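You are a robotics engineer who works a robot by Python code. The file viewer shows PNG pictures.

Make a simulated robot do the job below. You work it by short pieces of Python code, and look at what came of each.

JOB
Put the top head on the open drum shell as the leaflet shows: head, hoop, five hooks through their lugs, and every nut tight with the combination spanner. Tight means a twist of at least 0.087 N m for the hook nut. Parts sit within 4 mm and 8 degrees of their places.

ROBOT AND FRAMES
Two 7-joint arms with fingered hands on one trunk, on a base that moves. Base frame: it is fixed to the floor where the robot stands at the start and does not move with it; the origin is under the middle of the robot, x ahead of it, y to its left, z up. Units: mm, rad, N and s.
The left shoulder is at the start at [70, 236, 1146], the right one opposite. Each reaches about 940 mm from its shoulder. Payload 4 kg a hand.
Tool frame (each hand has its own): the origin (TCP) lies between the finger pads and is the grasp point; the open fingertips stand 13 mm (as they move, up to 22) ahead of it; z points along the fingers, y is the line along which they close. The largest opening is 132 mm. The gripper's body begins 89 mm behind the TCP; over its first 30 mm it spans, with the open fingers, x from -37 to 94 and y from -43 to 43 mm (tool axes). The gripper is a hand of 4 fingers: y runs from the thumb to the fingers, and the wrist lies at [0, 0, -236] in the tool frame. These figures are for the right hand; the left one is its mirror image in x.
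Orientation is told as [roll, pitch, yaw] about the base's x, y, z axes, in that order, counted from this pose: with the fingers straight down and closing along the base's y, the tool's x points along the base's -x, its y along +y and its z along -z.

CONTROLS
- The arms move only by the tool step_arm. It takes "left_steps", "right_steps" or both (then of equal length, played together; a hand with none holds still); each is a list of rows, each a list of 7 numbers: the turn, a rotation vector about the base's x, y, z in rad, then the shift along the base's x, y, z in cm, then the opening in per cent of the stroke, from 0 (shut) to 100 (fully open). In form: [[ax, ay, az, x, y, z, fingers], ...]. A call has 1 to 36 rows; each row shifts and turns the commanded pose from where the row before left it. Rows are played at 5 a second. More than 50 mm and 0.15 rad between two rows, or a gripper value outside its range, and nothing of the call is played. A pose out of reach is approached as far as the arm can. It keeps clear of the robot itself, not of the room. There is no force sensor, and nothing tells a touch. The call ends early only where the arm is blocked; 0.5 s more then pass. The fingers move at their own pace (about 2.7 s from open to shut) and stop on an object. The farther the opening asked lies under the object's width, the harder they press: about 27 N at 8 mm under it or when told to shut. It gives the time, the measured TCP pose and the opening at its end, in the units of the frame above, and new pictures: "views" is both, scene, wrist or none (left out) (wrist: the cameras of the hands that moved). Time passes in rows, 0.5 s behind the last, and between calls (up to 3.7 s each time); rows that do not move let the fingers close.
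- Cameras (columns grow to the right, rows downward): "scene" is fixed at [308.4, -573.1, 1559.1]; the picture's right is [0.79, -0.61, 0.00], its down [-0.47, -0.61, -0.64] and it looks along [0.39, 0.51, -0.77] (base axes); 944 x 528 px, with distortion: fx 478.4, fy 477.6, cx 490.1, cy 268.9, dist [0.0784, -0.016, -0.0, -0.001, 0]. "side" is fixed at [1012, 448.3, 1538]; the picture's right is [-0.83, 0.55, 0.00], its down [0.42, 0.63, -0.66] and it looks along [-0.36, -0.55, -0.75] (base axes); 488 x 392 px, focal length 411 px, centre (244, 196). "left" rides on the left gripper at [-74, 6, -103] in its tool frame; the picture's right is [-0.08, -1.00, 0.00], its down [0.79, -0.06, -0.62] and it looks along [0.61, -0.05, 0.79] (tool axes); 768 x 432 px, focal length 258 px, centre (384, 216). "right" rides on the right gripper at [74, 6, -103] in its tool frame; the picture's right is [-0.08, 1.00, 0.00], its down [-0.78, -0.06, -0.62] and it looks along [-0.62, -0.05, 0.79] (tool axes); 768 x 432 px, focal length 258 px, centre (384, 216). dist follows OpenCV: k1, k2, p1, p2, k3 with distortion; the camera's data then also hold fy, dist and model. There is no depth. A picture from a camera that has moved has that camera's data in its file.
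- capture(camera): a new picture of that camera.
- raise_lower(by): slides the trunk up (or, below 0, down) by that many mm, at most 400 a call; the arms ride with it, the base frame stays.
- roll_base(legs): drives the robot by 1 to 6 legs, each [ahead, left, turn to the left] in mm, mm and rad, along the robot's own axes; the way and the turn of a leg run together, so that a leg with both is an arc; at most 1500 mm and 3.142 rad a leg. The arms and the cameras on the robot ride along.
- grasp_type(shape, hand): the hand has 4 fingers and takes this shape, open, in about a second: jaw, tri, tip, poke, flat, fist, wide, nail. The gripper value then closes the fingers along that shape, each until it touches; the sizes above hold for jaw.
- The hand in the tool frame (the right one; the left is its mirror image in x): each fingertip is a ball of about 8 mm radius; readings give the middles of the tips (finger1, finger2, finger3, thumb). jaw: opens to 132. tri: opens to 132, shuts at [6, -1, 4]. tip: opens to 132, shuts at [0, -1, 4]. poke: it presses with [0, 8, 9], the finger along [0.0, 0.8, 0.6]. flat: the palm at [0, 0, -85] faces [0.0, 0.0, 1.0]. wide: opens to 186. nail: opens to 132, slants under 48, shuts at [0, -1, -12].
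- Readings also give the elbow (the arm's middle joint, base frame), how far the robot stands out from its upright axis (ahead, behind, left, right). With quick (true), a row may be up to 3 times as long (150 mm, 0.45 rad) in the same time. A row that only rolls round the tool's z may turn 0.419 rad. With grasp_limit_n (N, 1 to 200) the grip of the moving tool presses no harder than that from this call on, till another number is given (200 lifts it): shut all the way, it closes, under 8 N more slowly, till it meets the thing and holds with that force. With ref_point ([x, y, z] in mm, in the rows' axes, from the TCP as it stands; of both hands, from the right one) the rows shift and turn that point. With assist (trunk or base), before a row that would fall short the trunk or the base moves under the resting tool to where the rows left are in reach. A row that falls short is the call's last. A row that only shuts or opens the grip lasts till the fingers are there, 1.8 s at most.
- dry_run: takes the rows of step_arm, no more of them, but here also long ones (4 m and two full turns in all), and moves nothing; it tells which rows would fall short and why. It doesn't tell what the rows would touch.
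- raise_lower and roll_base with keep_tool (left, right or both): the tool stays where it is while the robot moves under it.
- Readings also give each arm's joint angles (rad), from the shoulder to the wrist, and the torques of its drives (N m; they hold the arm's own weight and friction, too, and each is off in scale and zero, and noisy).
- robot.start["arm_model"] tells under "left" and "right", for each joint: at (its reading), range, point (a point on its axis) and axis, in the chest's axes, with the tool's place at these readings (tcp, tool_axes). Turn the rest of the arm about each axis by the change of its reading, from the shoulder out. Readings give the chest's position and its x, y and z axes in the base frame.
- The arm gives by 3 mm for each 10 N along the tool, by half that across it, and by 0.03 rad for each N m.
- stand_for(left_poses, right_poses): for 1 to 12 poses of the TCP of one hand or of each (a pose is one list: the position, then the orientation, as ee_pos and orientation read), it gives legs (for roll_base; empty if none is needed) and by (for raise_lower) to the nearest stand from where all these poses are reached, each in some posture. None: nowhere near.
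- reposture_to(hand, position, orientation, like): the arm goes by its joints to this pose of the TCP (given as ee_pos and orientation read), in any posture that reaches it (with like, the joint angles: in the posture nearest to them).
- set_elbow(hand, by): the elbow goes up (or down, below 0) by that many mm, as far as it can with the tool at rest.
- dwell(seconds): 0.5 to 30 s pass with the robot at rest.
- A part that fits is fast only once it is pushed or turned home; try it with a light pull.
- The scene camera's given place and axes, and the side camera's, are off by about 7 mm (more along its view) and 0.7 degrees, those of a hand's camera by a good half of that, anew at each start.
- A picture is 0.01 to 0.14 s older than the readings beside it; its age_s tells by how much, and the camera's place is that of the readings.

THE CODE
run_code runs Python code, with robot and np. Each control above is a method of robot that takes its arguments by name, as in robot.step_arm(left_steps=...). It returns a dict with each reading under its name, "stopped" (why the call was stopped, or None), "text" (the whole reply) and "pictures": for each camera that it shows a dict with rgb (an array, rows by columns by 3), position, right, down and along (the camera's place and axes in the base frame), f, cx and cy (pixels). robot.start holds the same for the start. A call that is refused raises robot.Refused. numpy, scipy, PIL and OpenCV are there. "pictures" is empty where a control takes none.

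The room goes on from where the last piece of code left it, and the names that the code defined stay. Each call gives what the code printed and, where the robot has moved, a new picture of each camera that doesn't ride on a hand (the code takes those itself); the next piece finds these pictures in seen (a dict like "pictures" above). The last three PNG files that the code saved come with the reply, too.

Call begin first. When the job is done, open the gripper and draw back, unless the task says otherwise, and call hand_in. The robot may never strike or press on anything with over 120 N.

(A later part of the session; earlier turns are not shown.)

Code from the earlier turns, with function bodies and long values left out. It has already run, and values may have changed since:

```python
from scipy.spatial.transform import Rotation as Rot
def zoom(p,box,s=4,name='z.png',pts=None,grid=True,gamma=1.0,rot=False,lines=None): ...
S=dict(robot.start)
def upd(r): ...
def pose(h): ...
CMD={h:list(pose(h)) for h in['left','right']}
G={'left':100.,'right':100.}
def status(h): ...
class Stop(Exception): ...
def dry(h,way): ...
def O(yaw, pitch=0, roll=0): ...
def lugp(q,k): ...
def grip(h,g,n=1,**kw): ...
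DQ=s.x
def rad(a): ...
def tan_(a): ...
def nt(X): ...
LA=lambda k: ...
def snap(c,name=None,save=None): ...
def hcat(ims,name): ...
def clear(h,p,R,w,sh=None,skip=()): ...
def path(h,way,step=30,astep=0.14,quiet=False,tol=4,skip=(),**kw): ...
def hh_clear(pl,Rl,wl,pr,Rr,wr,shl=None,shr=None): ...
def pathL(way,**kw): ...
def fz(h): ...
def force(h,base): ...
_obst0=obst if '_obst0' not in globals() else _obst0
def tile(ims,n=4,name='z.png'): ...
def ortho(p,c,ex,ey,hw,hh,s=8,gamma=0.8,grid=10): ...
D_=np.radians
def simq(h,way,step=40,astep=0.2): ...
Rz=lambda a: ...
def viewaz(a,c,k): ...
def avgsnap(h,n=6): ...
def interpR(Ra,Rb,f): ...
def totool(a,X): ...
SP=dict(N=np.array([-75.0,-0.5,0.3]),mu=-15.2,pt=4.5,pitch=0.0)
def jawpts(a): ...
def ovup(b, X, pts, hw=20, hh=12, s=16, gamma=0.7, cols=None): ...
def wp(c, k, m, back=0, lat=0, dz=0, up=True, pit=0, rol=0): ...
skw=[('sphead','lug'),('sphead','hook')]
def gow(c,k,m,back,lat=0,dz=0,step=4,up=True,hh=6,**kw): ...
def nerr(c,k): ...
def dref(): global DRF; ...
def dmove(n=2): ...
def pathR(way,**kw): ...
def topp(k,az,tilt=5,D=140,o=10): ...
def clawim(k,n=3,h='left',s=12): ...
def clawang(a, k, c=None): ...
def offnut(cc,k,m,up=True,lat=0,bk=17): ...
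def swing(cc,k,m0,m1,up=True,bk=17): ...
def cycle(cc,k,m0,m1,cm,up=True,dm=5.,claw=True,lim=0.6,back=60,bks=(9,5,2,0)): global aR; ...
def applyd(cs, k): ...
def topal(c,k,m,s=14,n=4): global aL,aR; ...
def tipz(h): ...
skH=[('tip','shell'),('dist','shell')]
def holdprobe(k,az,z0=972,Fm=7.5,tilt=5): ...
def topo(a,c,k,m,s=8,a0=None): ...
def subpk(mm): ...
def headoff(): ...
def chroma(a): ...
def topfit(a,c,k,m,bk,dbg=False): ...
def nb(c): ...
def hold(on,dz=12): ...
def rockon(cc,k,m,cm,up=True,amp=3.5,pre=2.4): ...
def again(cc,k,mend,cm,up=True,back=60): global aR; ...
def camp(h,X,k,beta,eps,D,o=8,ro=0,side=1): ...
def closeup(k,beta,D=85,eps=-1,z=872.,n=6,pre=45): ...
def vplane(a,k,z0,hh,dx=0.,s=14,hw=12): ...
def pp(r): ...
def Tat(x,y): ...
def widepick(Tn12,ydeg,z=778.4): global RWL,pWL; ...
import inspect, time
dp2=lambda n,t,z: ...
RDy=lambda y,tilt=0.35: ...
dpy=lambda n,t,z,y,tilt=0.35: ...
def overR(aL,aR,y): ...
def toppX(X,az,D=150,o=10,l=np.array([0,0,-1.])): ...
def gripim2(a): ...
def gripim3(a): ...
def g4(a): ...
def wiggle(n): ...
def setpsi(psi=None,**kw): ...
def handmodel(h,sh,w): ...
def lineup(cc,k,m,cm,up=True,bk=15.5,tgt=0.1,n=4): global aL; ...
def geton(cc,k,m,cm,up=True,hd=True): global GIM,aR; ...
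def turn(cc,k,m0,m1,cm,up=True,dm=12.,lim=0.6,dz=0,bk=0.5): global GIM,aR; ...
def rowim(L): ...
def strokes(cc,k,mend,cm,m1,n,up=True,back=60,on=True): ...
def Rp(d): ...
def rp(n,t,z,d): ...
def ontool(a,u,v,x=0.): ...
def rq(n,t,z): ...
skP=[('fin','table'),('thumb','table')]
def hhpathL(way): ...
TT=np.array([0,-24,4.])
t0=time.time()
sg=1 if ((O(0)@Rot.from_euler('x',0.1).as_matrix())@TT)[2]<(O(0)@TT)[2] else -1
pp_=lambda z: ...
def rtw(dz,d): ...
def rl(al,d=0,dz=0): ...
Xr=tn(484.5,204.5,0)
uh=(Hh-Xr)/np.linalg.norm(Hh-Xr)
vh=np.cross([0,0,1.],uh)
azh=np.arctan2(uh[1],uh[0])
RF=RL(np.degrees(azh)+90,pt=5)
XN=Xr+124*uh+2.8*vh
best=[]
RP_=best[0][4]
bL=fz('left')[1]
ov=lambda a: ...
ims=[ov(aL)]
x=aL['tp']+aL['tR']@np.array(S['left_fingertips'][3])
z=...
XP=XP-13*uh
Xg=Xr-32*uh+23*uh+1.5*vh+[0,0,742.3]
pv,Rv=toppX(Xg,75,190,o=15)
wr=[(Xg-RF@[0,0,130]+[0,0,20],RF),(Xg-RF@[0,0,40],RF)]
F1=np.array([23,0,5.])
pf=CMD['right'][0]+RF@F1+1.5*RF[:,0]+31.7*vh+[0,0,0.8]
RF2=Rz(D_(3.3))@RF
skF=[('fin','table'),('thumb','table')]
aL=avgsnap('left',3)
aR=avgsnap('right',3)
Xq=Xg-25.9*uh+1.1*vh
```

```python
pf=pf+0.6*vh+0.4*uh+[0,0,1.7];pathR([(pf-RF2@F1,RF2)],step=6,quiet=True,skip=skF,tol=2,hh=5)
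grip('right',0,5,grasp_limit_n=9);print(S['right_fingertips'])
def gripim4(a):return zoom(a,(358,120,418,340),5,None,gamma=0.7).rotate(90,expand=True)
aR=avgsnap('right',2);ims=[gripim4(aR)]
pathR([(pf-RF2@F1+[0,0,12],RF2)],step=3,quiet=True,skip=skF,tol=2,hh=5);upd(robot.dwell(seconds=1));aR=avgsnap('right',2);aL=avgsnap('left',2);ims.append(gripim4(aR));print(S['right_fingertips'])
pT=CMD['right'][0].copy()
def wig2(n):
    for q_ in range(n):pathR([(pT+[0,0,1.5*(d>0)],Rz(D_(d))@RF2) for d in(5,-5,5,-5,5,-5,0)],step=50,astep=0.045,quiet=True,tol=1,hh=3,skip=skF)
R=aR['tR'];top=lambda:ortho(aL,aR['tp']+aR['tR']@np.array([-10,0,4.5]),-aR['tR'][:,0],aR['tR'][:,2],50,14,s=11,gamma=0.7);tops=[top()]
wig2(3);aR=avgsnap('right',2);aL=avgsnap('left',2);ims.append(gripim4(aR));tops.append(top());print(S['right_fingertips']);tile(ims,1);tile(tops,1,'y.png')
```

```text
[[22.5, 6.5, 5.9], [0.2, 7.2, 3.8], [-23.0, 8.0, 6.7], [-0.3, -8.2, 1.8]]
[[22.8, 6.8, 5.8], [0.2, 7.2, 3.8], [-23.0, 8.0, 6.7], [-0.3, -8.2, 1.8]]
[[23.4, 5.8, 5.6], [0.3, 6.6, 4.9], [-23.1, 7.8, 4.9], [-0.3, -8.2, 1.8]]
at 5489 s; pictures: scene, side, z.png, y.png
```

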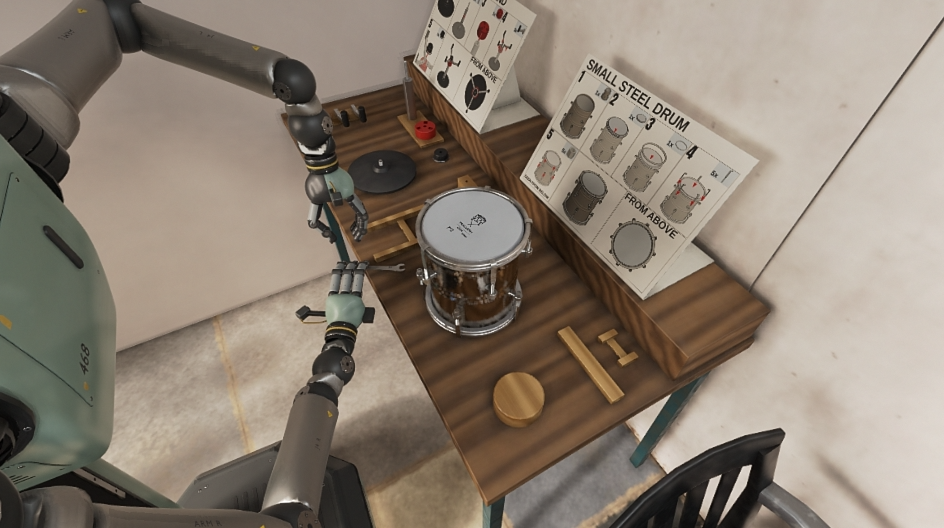

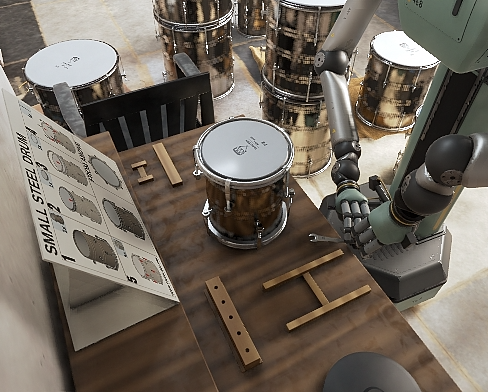

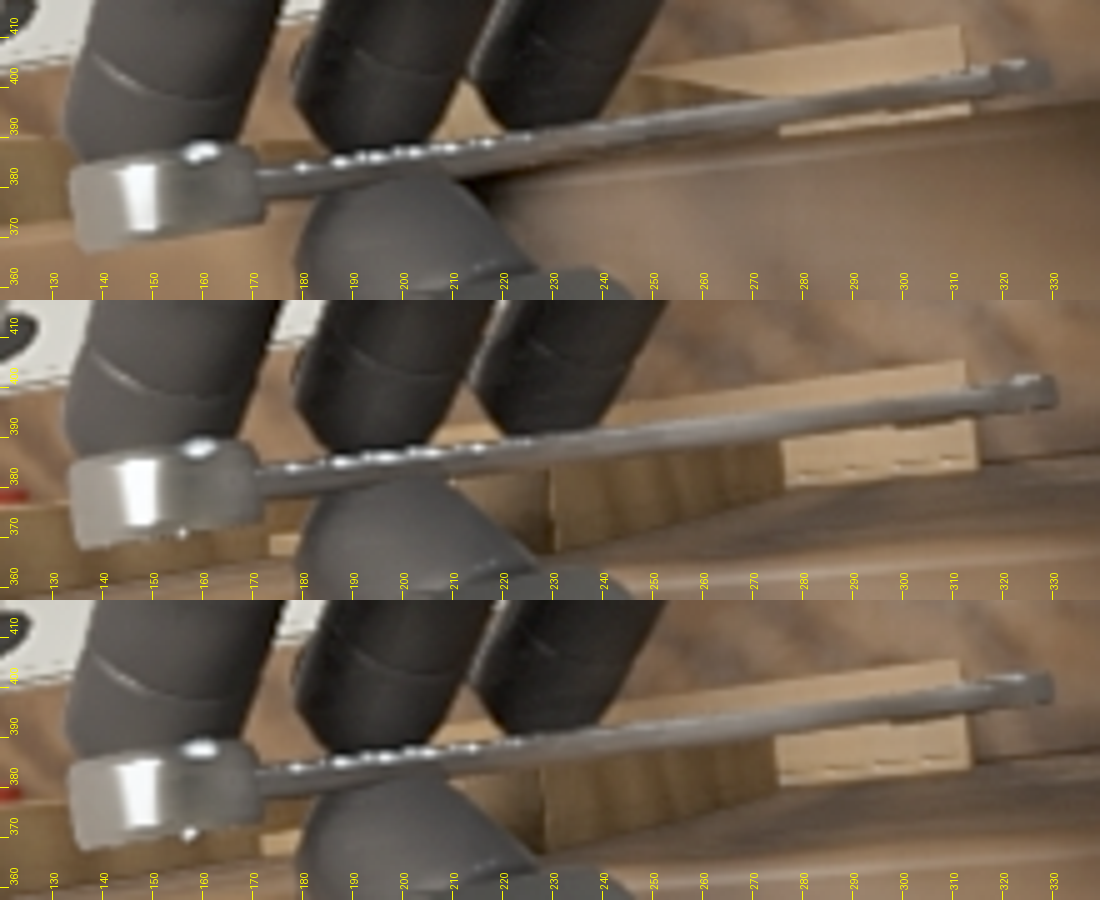

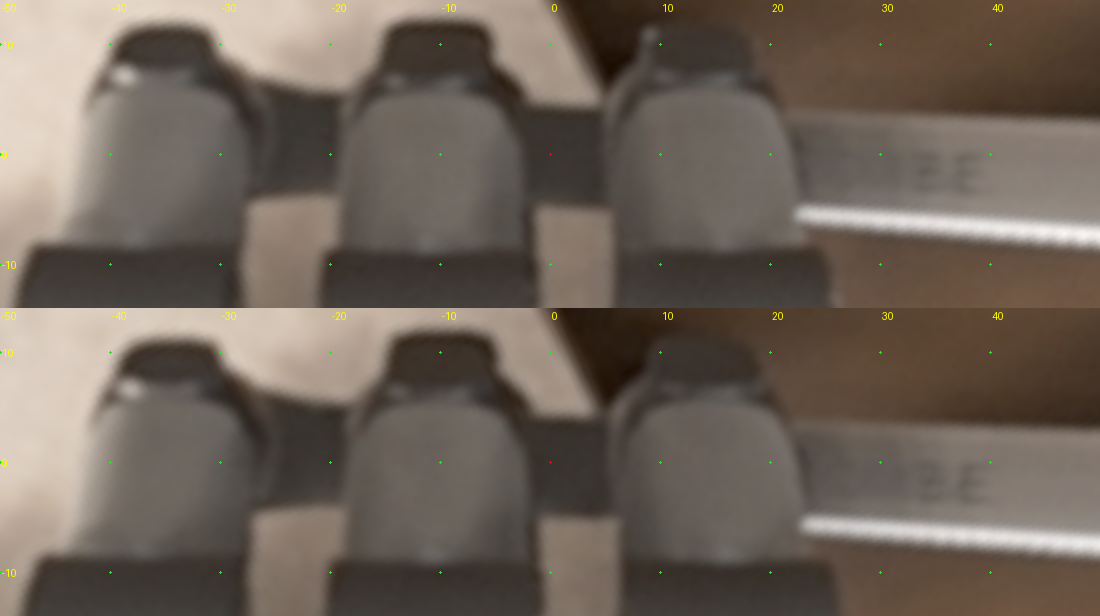

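```python
P0=np.array([23,-1.6,5.3]);setpsi(-2.5,pt=4.5,pitch=-2.3);HOLD=True
aR=avgsnap('right',4);X=aR['tp']+aR['tR']@SP['N'];Xr_=aR['tp']+aR['tR']@P0;print(SP)
i0=rowim([ovup(aR,Xr_,[Xr_+[0,0,3.5],Xr_-[0,0,3.5]],14,8,15),ovup(aR,X,jawpts(aR),20,8,15)])
c0=np.r_[lugp(DQ,0)[:2],875.2];cm0=np.r_[c0[:2],875.7];A=LA(0)+D_(-42);cs0=c0+[-1.2,-2.3,0]
pt_,Rt_=topp(0,0,5,140);pv,Rv=CMD['left']
wl=[(pv+[0,30,150],Rv),(pt_+[-20,60,90],interpR(Rv,Rt_,0.7)),(pt_+[0,0,10],Rt_)];print(simq('left',wl));pathL(wl,step=40,quiet=True)
wr=[(pT+[-15,0,60],RF2),wp(cs0,0,-35,45),wp(cs0,0,-42,17)];print(simq('right',wr),dry('right',wr)[:30]);pathR(wr,step=25,quiet=True,skip=skw+skF,tol=2)
aL=avgsnap('left',2);aR=avgsnap('right',3);r=topfit(aL,cm0,0,-42,17);print(r[:4],nerr(cm0,0),viewaz(aR,cm0,0))
a,ci=clawim(0,2);print(clawang(a,0));hcat([r[4],ovup(aR,cm0,jawpts(aR),24,14,14),ci],'z.png');i0.save('y.png')
```

```text
{'N': array([-100.982,    3.774,    0.289]), 'mu': 10.5, 'pt': 4.5, 'pitch': -2.3}
((0.06, 5, 3), (111, 'shell', 24), array([ 2.2 ,  0.17, -2.29,  1.39, -1.13,  0.79,  1.35]))
hand-hand (70.8, 'thumbtip', 'findist')
((0.54, 2, 0), (38, 'slab', 24), array([ 0.43,  0.45, -1.54,  1.92,  0.64, -0.12,  0.45])) every row is in reach
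right fi
(array([-0.76, 18.31]), array([ 1.9, -1.2]), np.float64(0.083), np.float64(0.084)) m -41.8 back 18.2 lat -0.7 dz -1.7 -23.488670657520174
(np.float64(4.5), np.float64(-2.5))
at 5496 s; pictures: scene, side, z.png, y.png
```

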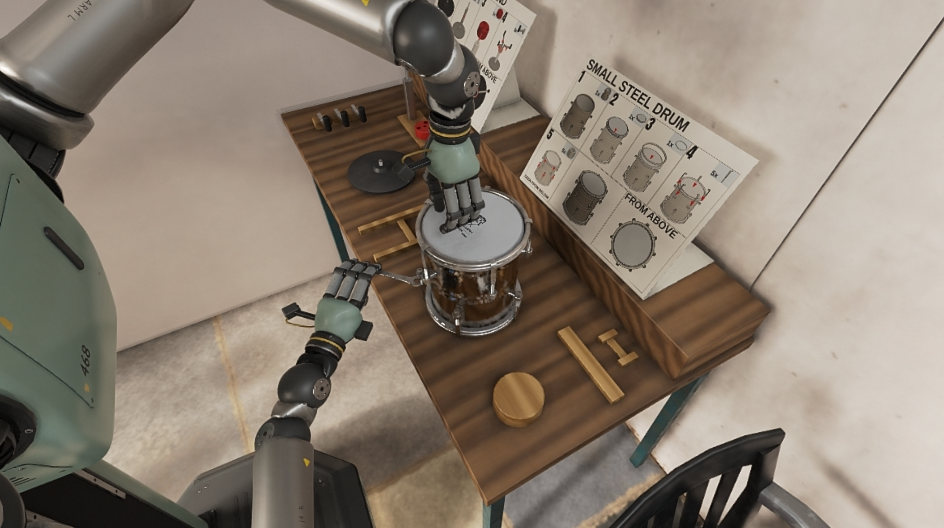

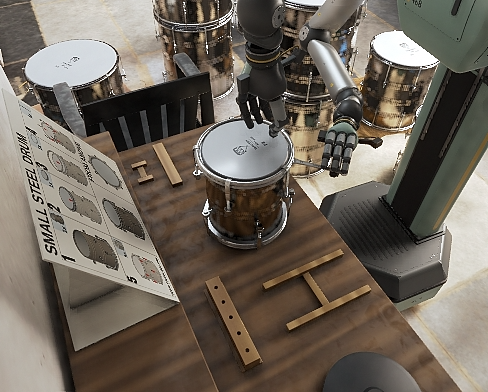

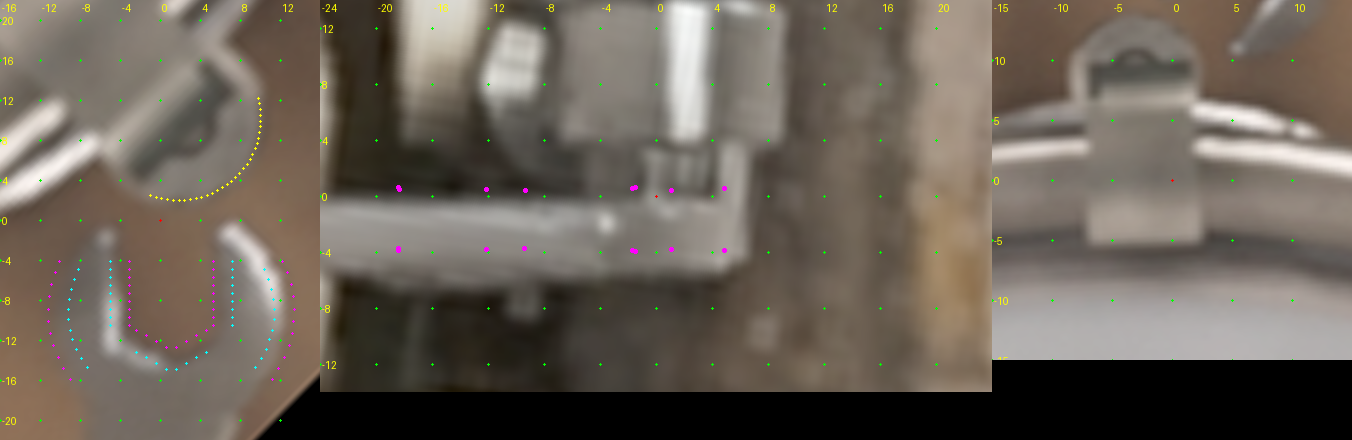

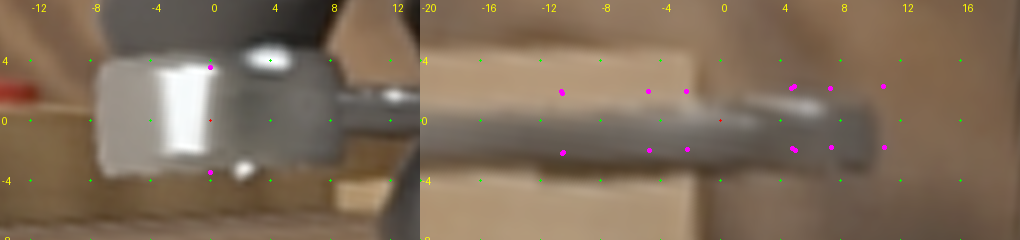

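```python
P0=np.array([23,-1.1,5.3]);setpsi(-2.4,pt=4.5,pitch=-1.5);cs0=cs0+[0,0,0.9]
def lineup(cc,k,m,cm,up=True,bk=15.5,tgt=0.1,n=4):
    global aL
    A=LA(k)+D_(m);c_in=cc.copy()
    for i in range(n):
        gow(cc,k,m,bk,step=3,up=up);aL=avgsnap('left',1);r=topfit(aL,cm,k,m,bk);e=r[0]-[tgt,bk];print('top',r[0],end='; ')
        if r[2]<0.04 or r[3]<0.04 or np.abs(e).max()>5:r[4].save('x.png');print('bad top fit',r[2:4]);raise Stop()
        cc=cc-0.85*e[0]*tan_(A)-(0.7*e[1]*rad(A) if i==0 else 0)
        if np.linalg.norm(cc-c_in)>6:r[4].save('x.png');print('lineup runs away');raise Stop()
        if abs(e[0])<0.7:break
    else:
        if abs(e[0])>1.2:r[4].save('x.png');print('lineup not converging');raise Stop()
    aR_=snap('right');cm=aR_['tp']+aR_['tR']@SP['N']-r[0][0]*tan_(A)-r[0][1]*rad(A);return cc,np.r_[cm[:2],875.7],r[4]
def headim(a,hw=16):X=a['tp']+a['tR']@SP['N'];return ovup(a,X,jawpts(a),hw,12,10)
W=dict(k=0,cs=cs0,cm=cm0,m0=-42.,m1=18.,up=True,at='ready')
def ready():
    # jaw lined up 15.5 mm short of the nut, drum steadied
    global aR
    hold(True);W['cs'],W['cm'],i0=lineup(W['cs'],W['k'],W['m0'],W['cm'],W['up']);aR=avgsnap('right',2);W['at']='ready';return [i0.resize((175,240)),headim(aR)]
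def stroke(dz=0.,nxt=True,m1=None):
    global aR,GIM
    k,up=W['k'],W['up'];W['cs']=W['cs']+[0,0,dz];GIM=[]
    try:
        ok=rockon(W['cs'],k,W['m0'],W['cm'],up);aR=snap('right');GIM.append(headim(aR,14));W['at']='on'
        if not ok:print('NOT ON');W['at']='stuck';return 'stuck'
        hold(False);W['m'],stop=turn(W['cs'],k,W['m0']+1,m1 or W['m1'],W['cm'],up)
        if stop:return 'tight'
        if nxt:offnut(W['cs'],k,W['m']-1.5,up=up);W['m0']=W['m']-61.;swing(W['cs'],k,W['m']-1.5,W['m0'],up=up);GIM+=ready()
        return 'on'
    finally:
        if GIM:ROWS.append(rowim(GIM));tile(ROWS,1)
t0=time.time();grip('left',0,3,grasp_limit_n=8);HD=holdprobe(0,0,z0=970,Fm=4.0);dref();ROWS=[rowim(ready())];print(stroke(),S['right_fingertips'],time.time()-t0)
```

```text
964.0 [-0.6 -0.1 -0. ] [-0.7  0.2  1.6]
962.0 [-0.6  1.3  3.6] [0.8 0.6 2.8]
960.0 [1.6 1.3 4.4] [-0.8 -0.2  2. ]
top [-9.29 16.33]; bad top fit (np.float64(0.093), np.float64(0.08))
Traceback (most recent call last):
  File "code721", line 32, in <module>
    t0=time.time();grip('left',0,3,grasp_limit_n=8);HD=holdprobe(0,0,z0=970,Fm=4.0);dref();ROWS=[rowim(ready())];print(stroke(),S['right_fingertips'],time.time()-t0)
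                                                                                                       ~~~~~^^
  File "code721", line 19, in ready
    hold(True);W['cs'],W['cm'],i0=lineup(W['cs'],W['k'],W['m0'],W['cm'],W['up']);aR=avgsnap('right',2);W['at']='ready';return [i0.resize((175,240)),headim(aR)]
                                  ~~~~~~^^^^^^^^^^^^^^^^^^^^^^^^^^^^^^^^^^^^^^^^
  File "code721", line 7, in lineup
    if r[2]<0.04 or r[3]<0.04 or np.abs(e).max()>5:r[4].save('x.png');print('bad top fit',r[2:4]);raise Stop()
                                                                                                  ^^^^^^^^^^^^
Stop
at 5504 s; pictures: scene, side, x.png
```

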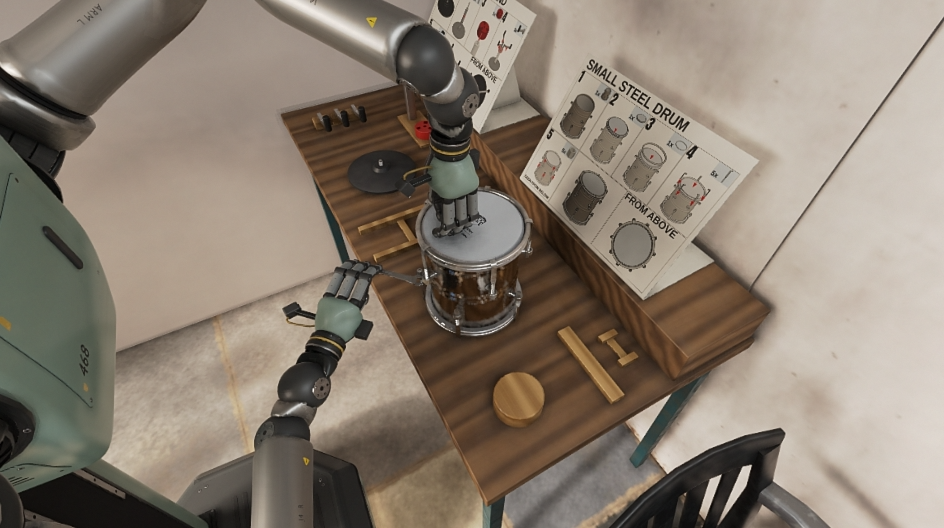

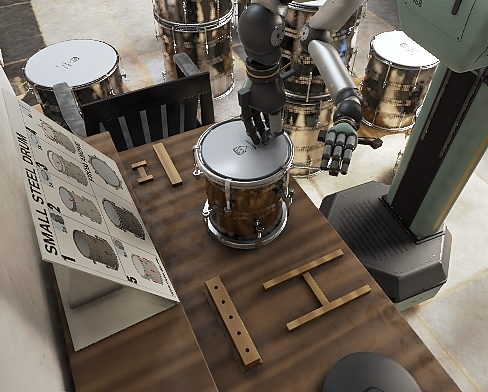

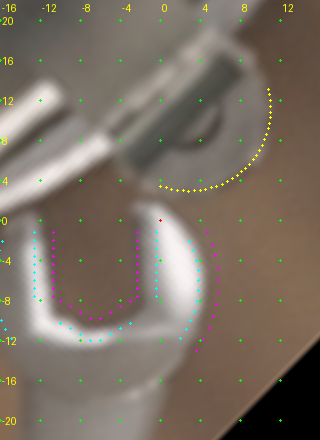

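```python
aR2=avgsnap('right',4);print(S['right_fingertips'],G,S['right_grip_width'])
gg=np.asarray(DRF['g'],float);fake=dict(aR2);fake['rgb']=np.repeat(gg[...,None],3,2).astype(np.uint8)
tile([gripim4(aR),gripim4(fake),gripim4(aR2)],1)
print(S['text'][:1500])
```

```text
[[22.7, 3.1, 3.5], [-0.3, 5.4, 3.1], [-23.1, 3.2, 4.4], [-0.1, -5.9, 2.8]] {'left': 0, 'right': 0} 0.0
time_s: 5504.1
left_ee_pos: [615.7, -68.5, 976.6]
left_orientation: [0.001, -0.088, -3.141]
left_grip_width: 0.1
left_shape: jaw
left_fingertips: [[-22.6, -0.8, 4.4], [0.3, 7.4, 6.7], [22.8, 3.5, 3.3], [0.1, -2.3, 0.8]]
left_joint angles: [2.129, 0.211, -2.231, 1.412, -1.155, 0.7, 1.347]
left_joint torques: [20.17, 2.28, 4.52, -5.64, -0.03, 0.1, 0.0]
left_elbow: [445.5, 148.9, 1357.1]
right_ee_pos: [484.1, 16.5, 875.4]
right_orientation: [1.655, 0.027, -0.903]
right_grip_width: 0.0
right_shape: jaw
right_fingertips: [[22.7, 3.1, 3.5], [-0.3, 5.4, 3.1], [-23.1, 3.2, 4.4], [-0.1, -5.9, 2.8]]
right_joint angles: [0.429, 0.442, -1.548, 1.911, 0.649, -0.115, 0.424]
right_joint torques: [8.4, -2.58, 5.73, 7.97, 0.47, 1.32, -0.12]
right_elbow: [153.0, -443.1, 894.3]
right joints allow a turn about the tool's z of: [3.142, -3.665]
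trunk travel left (down, up): [-670.0, 270.0]
robot x, y, heading: [17.5, -53.6, -0.205]
stands out: [660.0, 288.0, 365.0, 416.0]
chest position: [25.1, -53.3, 1191.1]
chest axes: [[0.979, -0.2038, -0.0029], [0.2038, 0.979, 0.0], [0.0028, -0.0006, 1.0]]
at 5505 s; pictures: z.png
```

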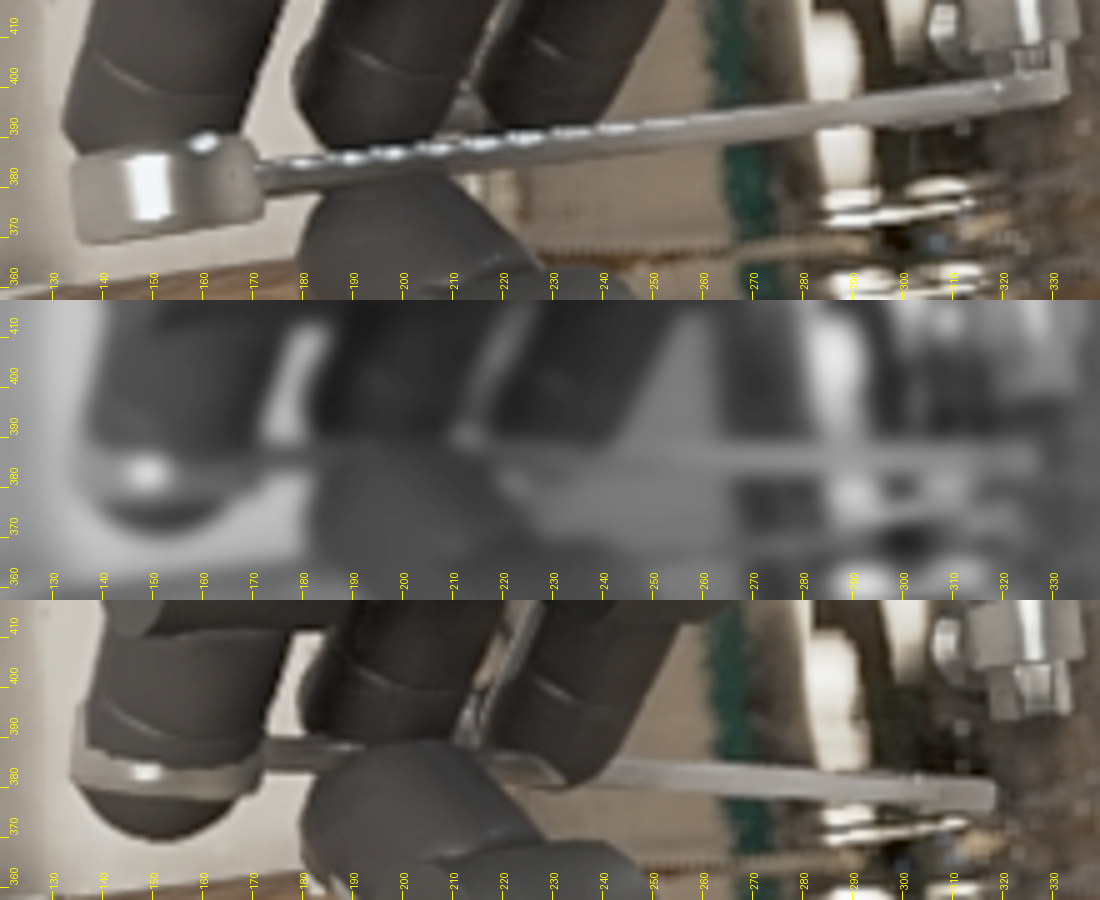

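```python
HOLD=False;pS=pf-RF2@F1+8*uh*0
wr=[(CMD['right'][0]+[5,45,-10],interpR(CMD['right'][1],RF2,0.4)),(pS+[0,-5,70],RF2),(pS+[0,0,25],RF2)]
pathR(wr,step=35,quiet=True,skip=skF,tol=2,hh=5,grasp_limit_n=6);a=snap('right');ims=[gripim4(a)]
pathR([(pS+[0,0,-1],RF2)],step=6,quiet=True,skip=skF,tol=2,hh=5);a=snap('right');ims.append(gripim4(a));print(S['right_fingertips'],status('right'));tile(ims,1)
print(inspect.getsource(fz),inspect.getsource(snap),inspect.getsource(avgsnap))
```

```text
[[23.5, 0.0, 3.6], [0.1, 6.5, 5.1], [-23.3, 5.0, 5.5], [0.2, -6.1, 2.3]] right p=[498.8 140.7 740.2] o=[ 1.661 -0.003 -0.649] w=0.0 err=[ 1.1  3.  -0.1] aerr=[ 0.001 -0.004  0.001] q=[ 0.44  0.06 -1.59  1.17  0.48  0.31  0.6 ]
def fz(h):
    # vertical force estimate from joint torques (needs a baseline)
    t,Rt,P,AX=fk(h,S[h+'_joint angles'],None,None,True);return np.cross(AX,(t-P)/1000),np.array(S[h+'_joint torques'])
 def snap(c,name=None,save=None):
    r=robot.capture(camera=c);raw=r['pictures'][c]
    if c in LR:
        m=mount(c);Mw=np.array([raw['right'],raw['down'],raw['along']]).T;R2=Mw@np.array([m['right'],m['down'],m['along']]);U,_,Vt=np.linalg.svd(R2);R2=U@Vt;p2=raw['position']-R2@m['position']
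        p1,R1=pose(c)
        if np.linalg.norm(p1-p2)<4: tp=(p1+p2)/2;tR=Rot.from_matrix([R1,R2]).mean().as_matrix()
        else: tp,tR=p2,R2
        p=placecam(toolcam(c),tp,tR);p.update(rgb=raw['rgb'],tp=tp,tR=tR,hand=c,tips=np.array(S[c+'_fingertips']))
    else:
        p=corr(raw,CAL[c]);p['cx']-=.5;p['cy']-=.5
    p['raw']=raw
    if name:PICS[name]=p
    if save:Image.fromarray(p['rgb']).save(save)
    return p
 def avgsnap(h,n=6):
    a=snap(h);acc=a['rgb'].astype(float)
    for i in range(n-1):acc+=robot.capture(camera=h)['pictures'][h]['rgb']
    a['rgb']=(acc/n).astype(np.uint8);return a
at 5510 s; pictures: scene, side, z.png
```

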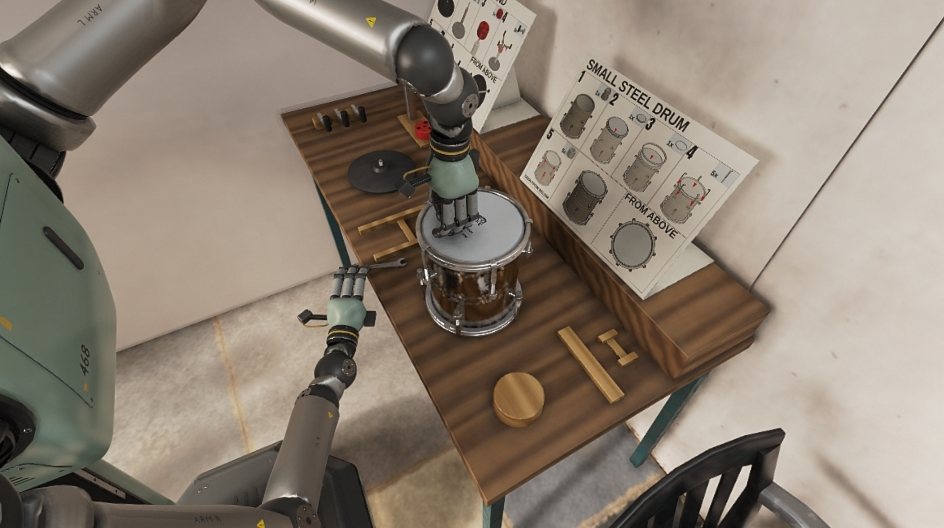

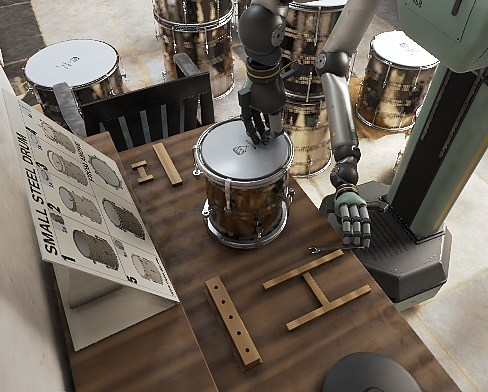

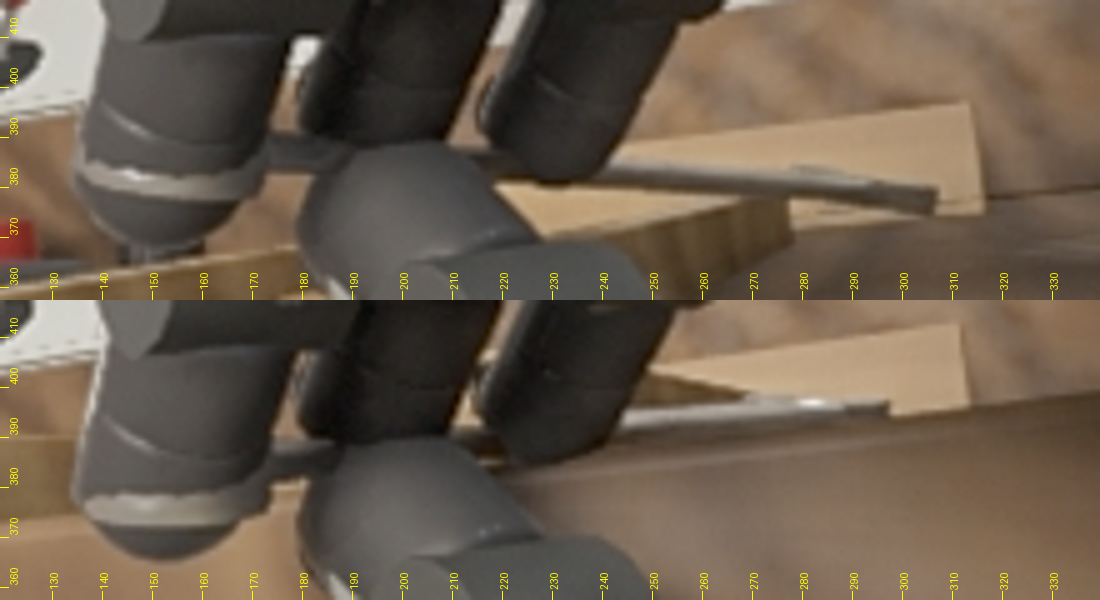

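```python
hold(False);a=snap('right');ims=[gripim4(a)];print(S['right_fingertips'])
grip('right',9,3,grasp_limit_n=9);a=snap('right');ims.append(gripim4(a));print(S['right_fingertips'])
grip('right',16,3);upd(robot.dwell(seconds=1));a=snap('right');ims.append(gripim4(a));print(S['right_fingertips']);tile(ims,1)
```

```text
[[23.5, 0.0, 3.6], [0.1, 6.5, 5.1], [-23.3, 5.0, 5.5], [0.1, -4.4, 2.1]]
[[23.2, 14.6, 5.6], [0.4, 14.9, 4.9], [-22.9, 12.8, 4.7], [-0.7, -15.1, 3.3]]
[[22.9, 18.0, 4.8], [-0.1, 17.8, 4.8], [-23.1, 17.8, 5.3], [0.7, -20.9, 1.6]]
at 5515 s; pictures: scene, side, z.png
```

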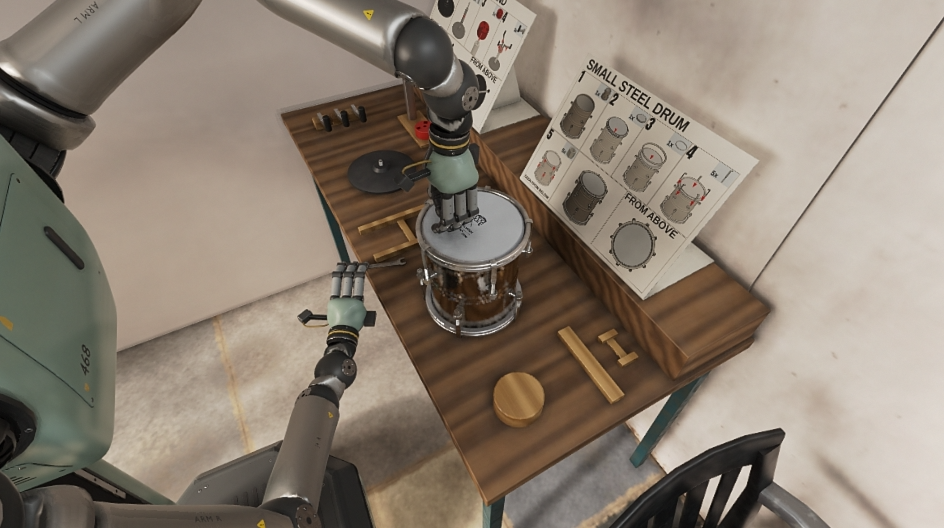

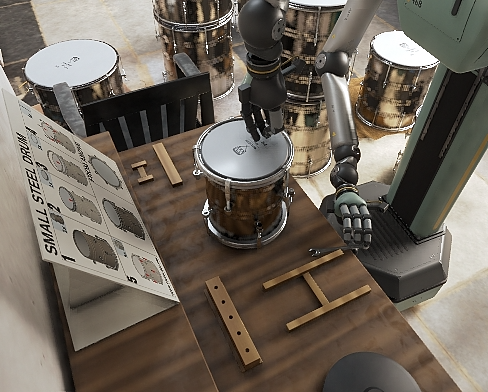

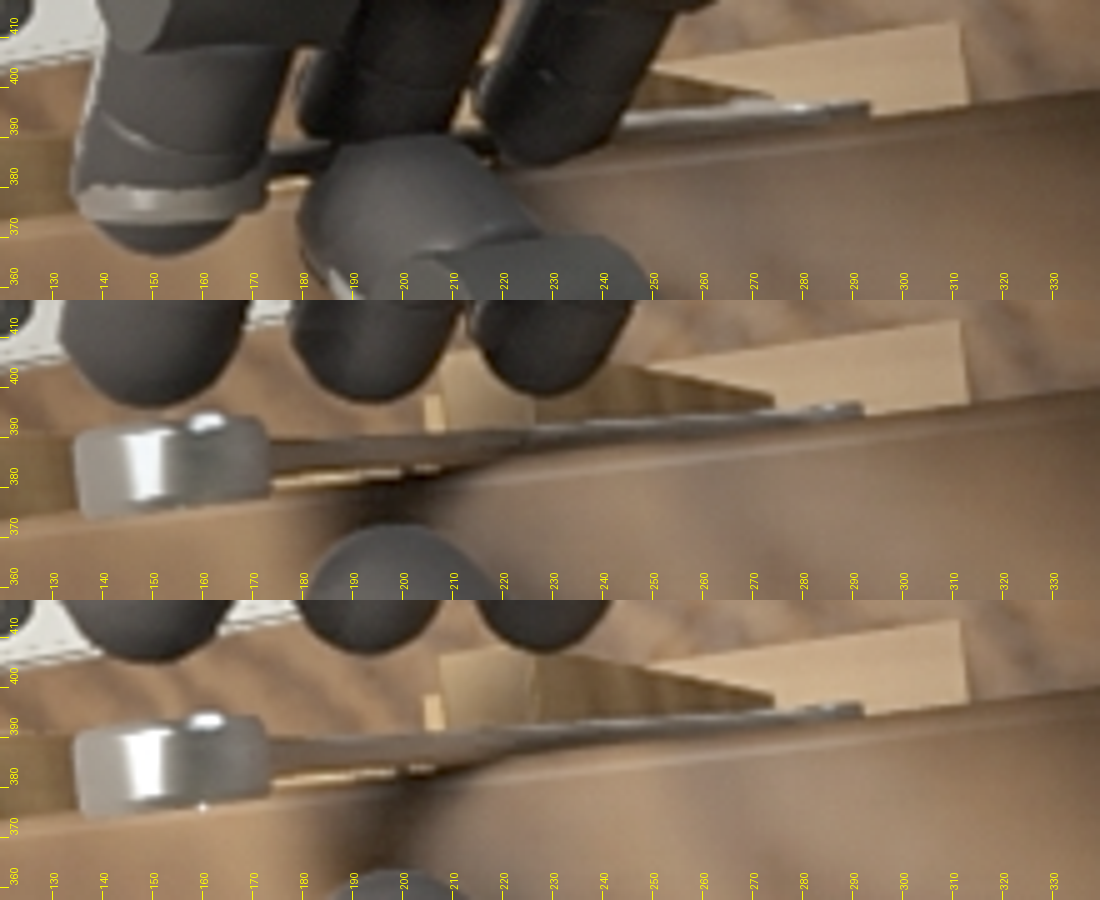

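```python
pathR([(CMD['right'][0]-30*vh,RF2)],step=10,quiet=True,skip=skF,tol=2,hh=5)
pL_,RL_=CMD['left'];pv,Rv=toppX(Xg,75,190,o=15)
path('left',[(pL_+[0,0,50],RL_),(pv+[20,0,150],interpR(RL_,Rv,0.7)),(pv,Rv)],step=40,quiet=True,skip=skH,tol=0);upd(robot.dwell(seconds=0.5));aL=avgsnap('left',3);aR=avgsnap('right',2)
ortho(aL,Xg+[0,0,2],uh,vh,60,35,s=10,gamma=0.7).save('z.png'); print(totool(aR,Xg), np.round([(aL['position']-Xg)@uh,(aL['position']-Xg)@vh]), S['right_fingertips'])
```

```text
[-4.31  -0.503 33.438] [-0.  7.] [[22.9, 18.0, 4.8], [0.2, 18.7, 5.3], [-23.1, 17.8, 5.3], [0.7, -20.9, 1.6]]
at 5523 s; pictures: scene, side, z.png
```

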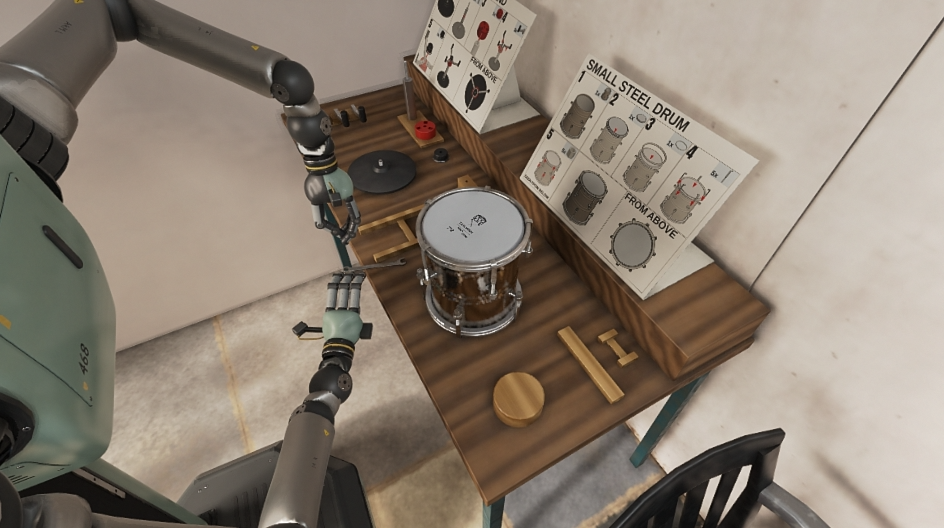

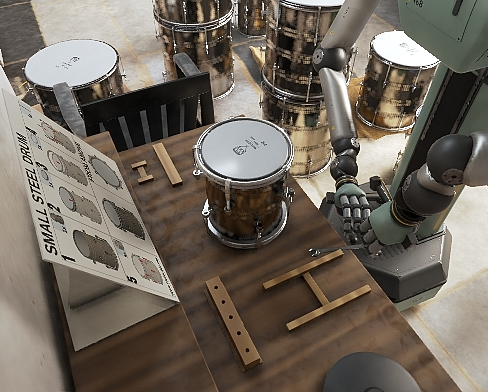

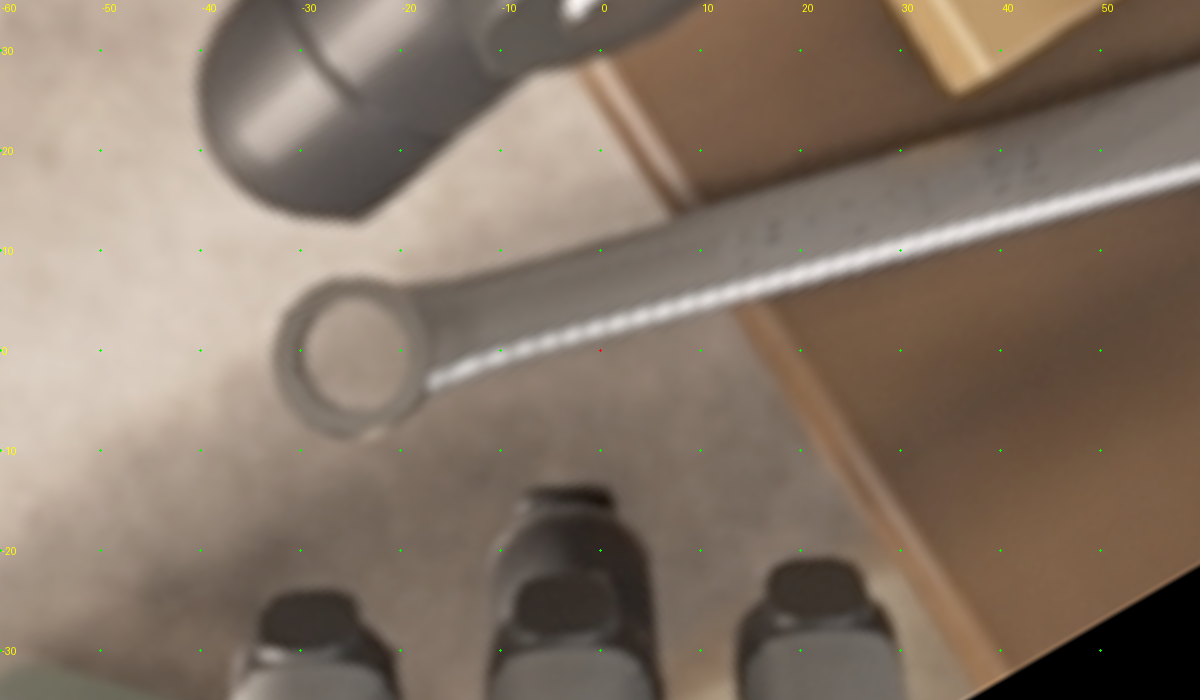

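```python
Xq=Xg-24.7*uh-0.6*vh;RF3=Rz(D_(18.5))@RF
for dy in(18.5,15,12):R_=Rz(D_(dy))@RF;print(dy,clear('right',Xq-R_@[23,-0.7,5.3],R_,14,skip=[('fin','table'),('thumb','table')]),clear('right',Xq-R_@[23,-0.7,5.3],R_,14,skip=[('fin','table')]),simq('right',[(Xq-R_@[23,-0.7,5.3],R_)]))
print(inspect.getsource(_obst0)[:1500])
```

```text
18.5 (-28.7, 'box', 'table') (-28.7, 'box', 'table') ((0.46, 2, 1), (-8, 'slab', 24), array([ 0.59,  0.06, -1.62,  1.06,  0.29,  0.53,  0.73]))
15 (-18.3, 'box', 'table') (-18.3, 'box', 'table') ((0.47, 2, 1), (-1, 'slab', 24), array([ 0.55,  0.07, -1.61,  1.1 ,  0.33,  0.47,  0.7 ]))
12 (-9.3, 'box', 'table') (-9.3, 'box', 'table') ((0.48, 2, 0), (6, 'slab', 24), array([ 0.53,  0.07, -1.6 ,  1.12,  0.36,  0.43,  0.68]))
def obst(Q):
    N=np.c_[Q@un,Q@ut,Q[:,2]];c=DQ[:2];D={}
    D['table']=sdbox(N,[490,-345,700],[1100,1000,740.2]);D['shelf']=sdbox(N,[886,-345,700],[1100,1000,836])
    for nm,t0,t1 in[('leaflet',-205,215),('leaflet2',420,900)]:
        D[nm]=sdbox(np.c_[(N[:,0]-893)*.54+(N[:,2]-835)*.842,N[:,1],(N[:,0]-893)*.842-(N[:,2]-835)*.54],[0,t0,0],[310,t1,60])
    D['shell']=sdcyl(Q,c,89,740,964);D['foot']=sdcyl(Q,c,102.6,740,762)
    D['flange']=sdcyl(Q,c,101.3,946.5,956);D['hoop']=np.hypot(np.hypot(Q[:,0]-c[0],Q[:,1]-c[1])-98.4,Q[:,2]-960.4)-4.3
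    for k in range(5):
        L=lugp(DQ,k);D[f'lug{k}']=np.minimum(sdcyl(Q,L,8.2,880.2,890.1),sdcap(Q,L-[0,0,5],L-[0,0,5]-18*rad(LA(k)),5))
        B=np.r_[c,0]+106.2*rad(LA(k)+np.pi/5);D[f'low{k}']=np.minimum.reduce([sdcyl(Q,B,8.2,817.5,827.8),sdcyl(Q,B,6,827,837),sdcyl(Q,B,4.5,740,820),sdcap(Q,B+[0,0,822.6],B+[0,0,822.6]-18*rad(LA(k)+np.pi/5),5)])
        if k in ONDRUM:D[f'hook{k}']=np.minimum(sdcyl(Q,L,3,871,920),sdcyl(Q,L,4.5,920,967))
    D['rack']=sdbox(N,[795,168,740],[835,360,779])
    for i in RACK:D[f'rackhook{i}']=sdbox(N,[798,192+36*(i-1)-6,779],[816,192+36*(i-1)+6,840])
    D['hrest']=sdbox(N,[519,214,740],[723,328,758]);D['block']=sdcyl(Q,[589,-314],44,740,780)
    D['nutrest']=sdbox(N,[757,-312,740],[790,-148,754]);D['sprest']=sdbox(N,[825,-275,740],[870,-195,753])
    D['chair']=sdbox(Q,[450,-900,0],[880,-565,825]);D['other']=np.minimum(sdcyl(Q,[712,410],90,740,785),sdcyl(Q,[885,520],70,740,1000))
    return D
at 5523 s; pictures: none, as the robot has not moved
```

```python
XN=np.r_[Xq[:2],0]+124*rad(azh+D_(17.2));XE=XN-27*tan_(azh+D_(10))-4*uh;print(nt(XN),nt(XE));best=[]
for yw in(20,45,70):
    for ln in(10,20,30):
        for ly in(0,-12):
            R_=Rot.from_rotvec(vh*D_(ly)).as_matrix()@O(azh+np.pi+D_(yw))@Rot.from_euler('x',sg*D_(ln)).as_matrix();best.append((min(clear('left',X_+[0,0,z]-R_@TT,R_,30,skip=skP) for z in(750,790) for X_ in(XN,XE)),yw,ln,ly,R_))
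best.sort(key=lambda r:-r[0][0]);print([b[:4] for b in best[:4]]);RP_=best[0][4];XP=XN.copy()
grip('left',23,3,grasp_limit_n=200)
pathL([pp_(850),pp_(790),pp_(760)],step=15,quiet=True,skip=skP,tol=1,hh=3);bL=fz('left')[1];aL=snap('left');ims=[ov(aL)]
x=aL['tp']+aL['tR']@np.array(S['left_fingertips'][3]);print(np.round([(x-XN)@uh,(x-XN)@vh,x[2]],1));ortho(aL,XN+[0,0,744],uh,vh,40,25,s=8,gamma=0.7).save('y.png')
path('left',[pp_(749.7)],step=2.5,quiet=True,skip=skP,tol=-1);print(force('left',bL))
XP=XE.copy();path('left',[pp_(749.7)],step=3,quiet=True,skip=skP,tol=-1);path('left',[pp_(757),pp_(800)],step=5,quiet=True,skip=skP,tol=-1)
pathL([(pp_(830)[0],RP_),(pv,Rv)],step=20,quiet=True,tol=2);upd(robot.dwell(seconds=0.5));aL=avgsnap('left',3);aR=avgsnap('right',2)
ortho(aL,Xg+[0,0,2],uh,vh,60,35,s=10,gamma=0.7).save('z.png');print(totool(aR,Xg),np.round([(aL['position']-Xg)@uh,(aL['position']-Xg)@vh]))
```

```text
[576.156 190.579   0.   ] [562.434 167.793   0.   ]
[((-0.3, 'thumbdist', 'hrest'), 70, 10, 0), ((-2.8, 'thumbdist', 'hrest'), 20, 10, 0), ((-2.8, 'thumbdist', 'hrest'), 45, 10, 0), ((-3.5, 'thumbdist', 'hrest'), 70, 10, -12)]
hand-hand (64.5, 'thumbtip', 'fintip')
[ -0.9   2.4 759.2]
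[-3.7  3.7 10.7]
hand-hand (58.0, 'thumbtip', 'findist')
REFUSED clearance (-4.7, 'fin', 'lug4', 1)
Traceback (most recent call last):
  File "code727", line 12, in <module>
    pathL([(pp_(830)[0],RP_),(pv,Rv)],step=20,quiet=True,tol=2);upd(robot.dwell(seconds=0.5));aL=avgsnap('left',3);aR=avgsnap('right',2)
    ~~~~~^^^^^^^^^^^^^^^^^^^^^^^^^^^^^^^^^^^^^^^^^^^^^^^^^^^^^^
  File "code143", line 7, in pathL
    return path('left',way,**kw)
  File "code63", line 67, in path
    if c[0]<tol:print('REFUSED clearance',c);raise Stop()
                                             ^^^^^^^^^^^^
Stop
at 5537 s; pictures: scene, side, y.png
```

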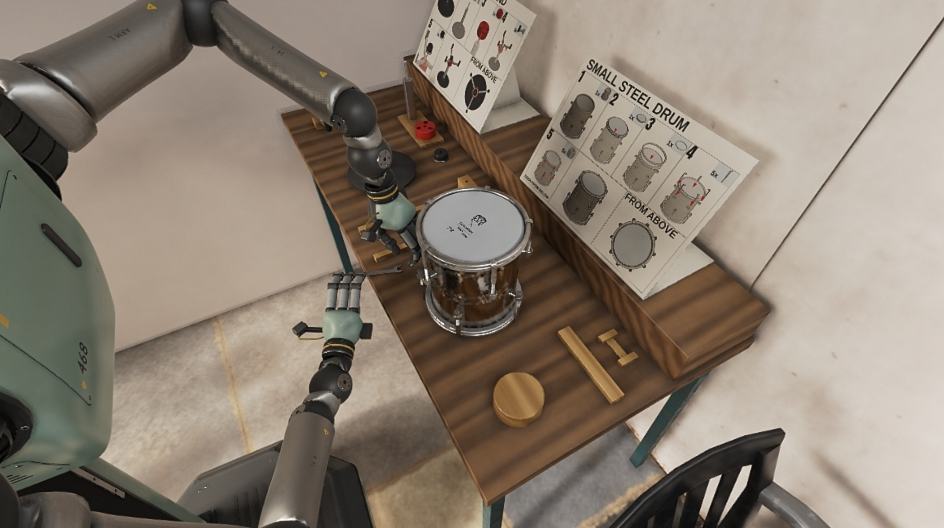

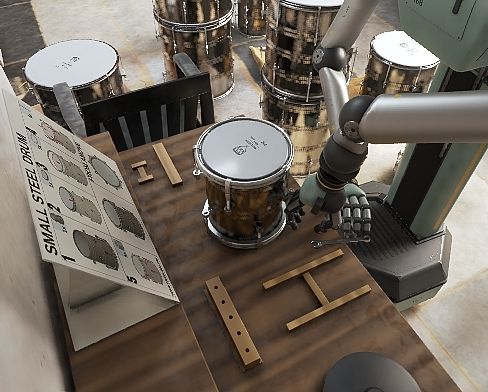

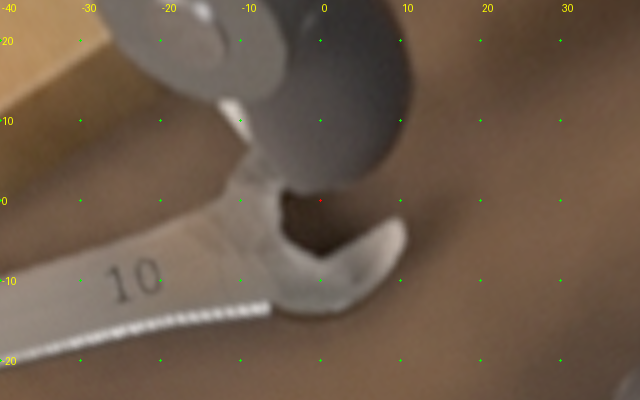

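```python
pathL([(pp_(805)[0]+[-20,30,0],RP_),(pv,Rv)],step=15,quiet=True,tol=1);upd(robot.dwell(seconds=0.5));aL=avgsnap('left',3);aR=avgsnap('right',2)
ortho(aL,Xg+[0,0,2],uh,vh,60,35,s=10,gamma=0.7).save('z.png');print(totool(aR,Xg),np.round([(aL['position']-Xg)@uh,(aL['position']-Xg)@vh]),dmove(1))
```

```text
hand-hand (51.3, 'thumbtip', 'fintip')
[-4.083 -1.095 32.773] [0. 6.] [-0.   -0.54  0.08]
at 5540 s; pictures: scene, side, z.png
```

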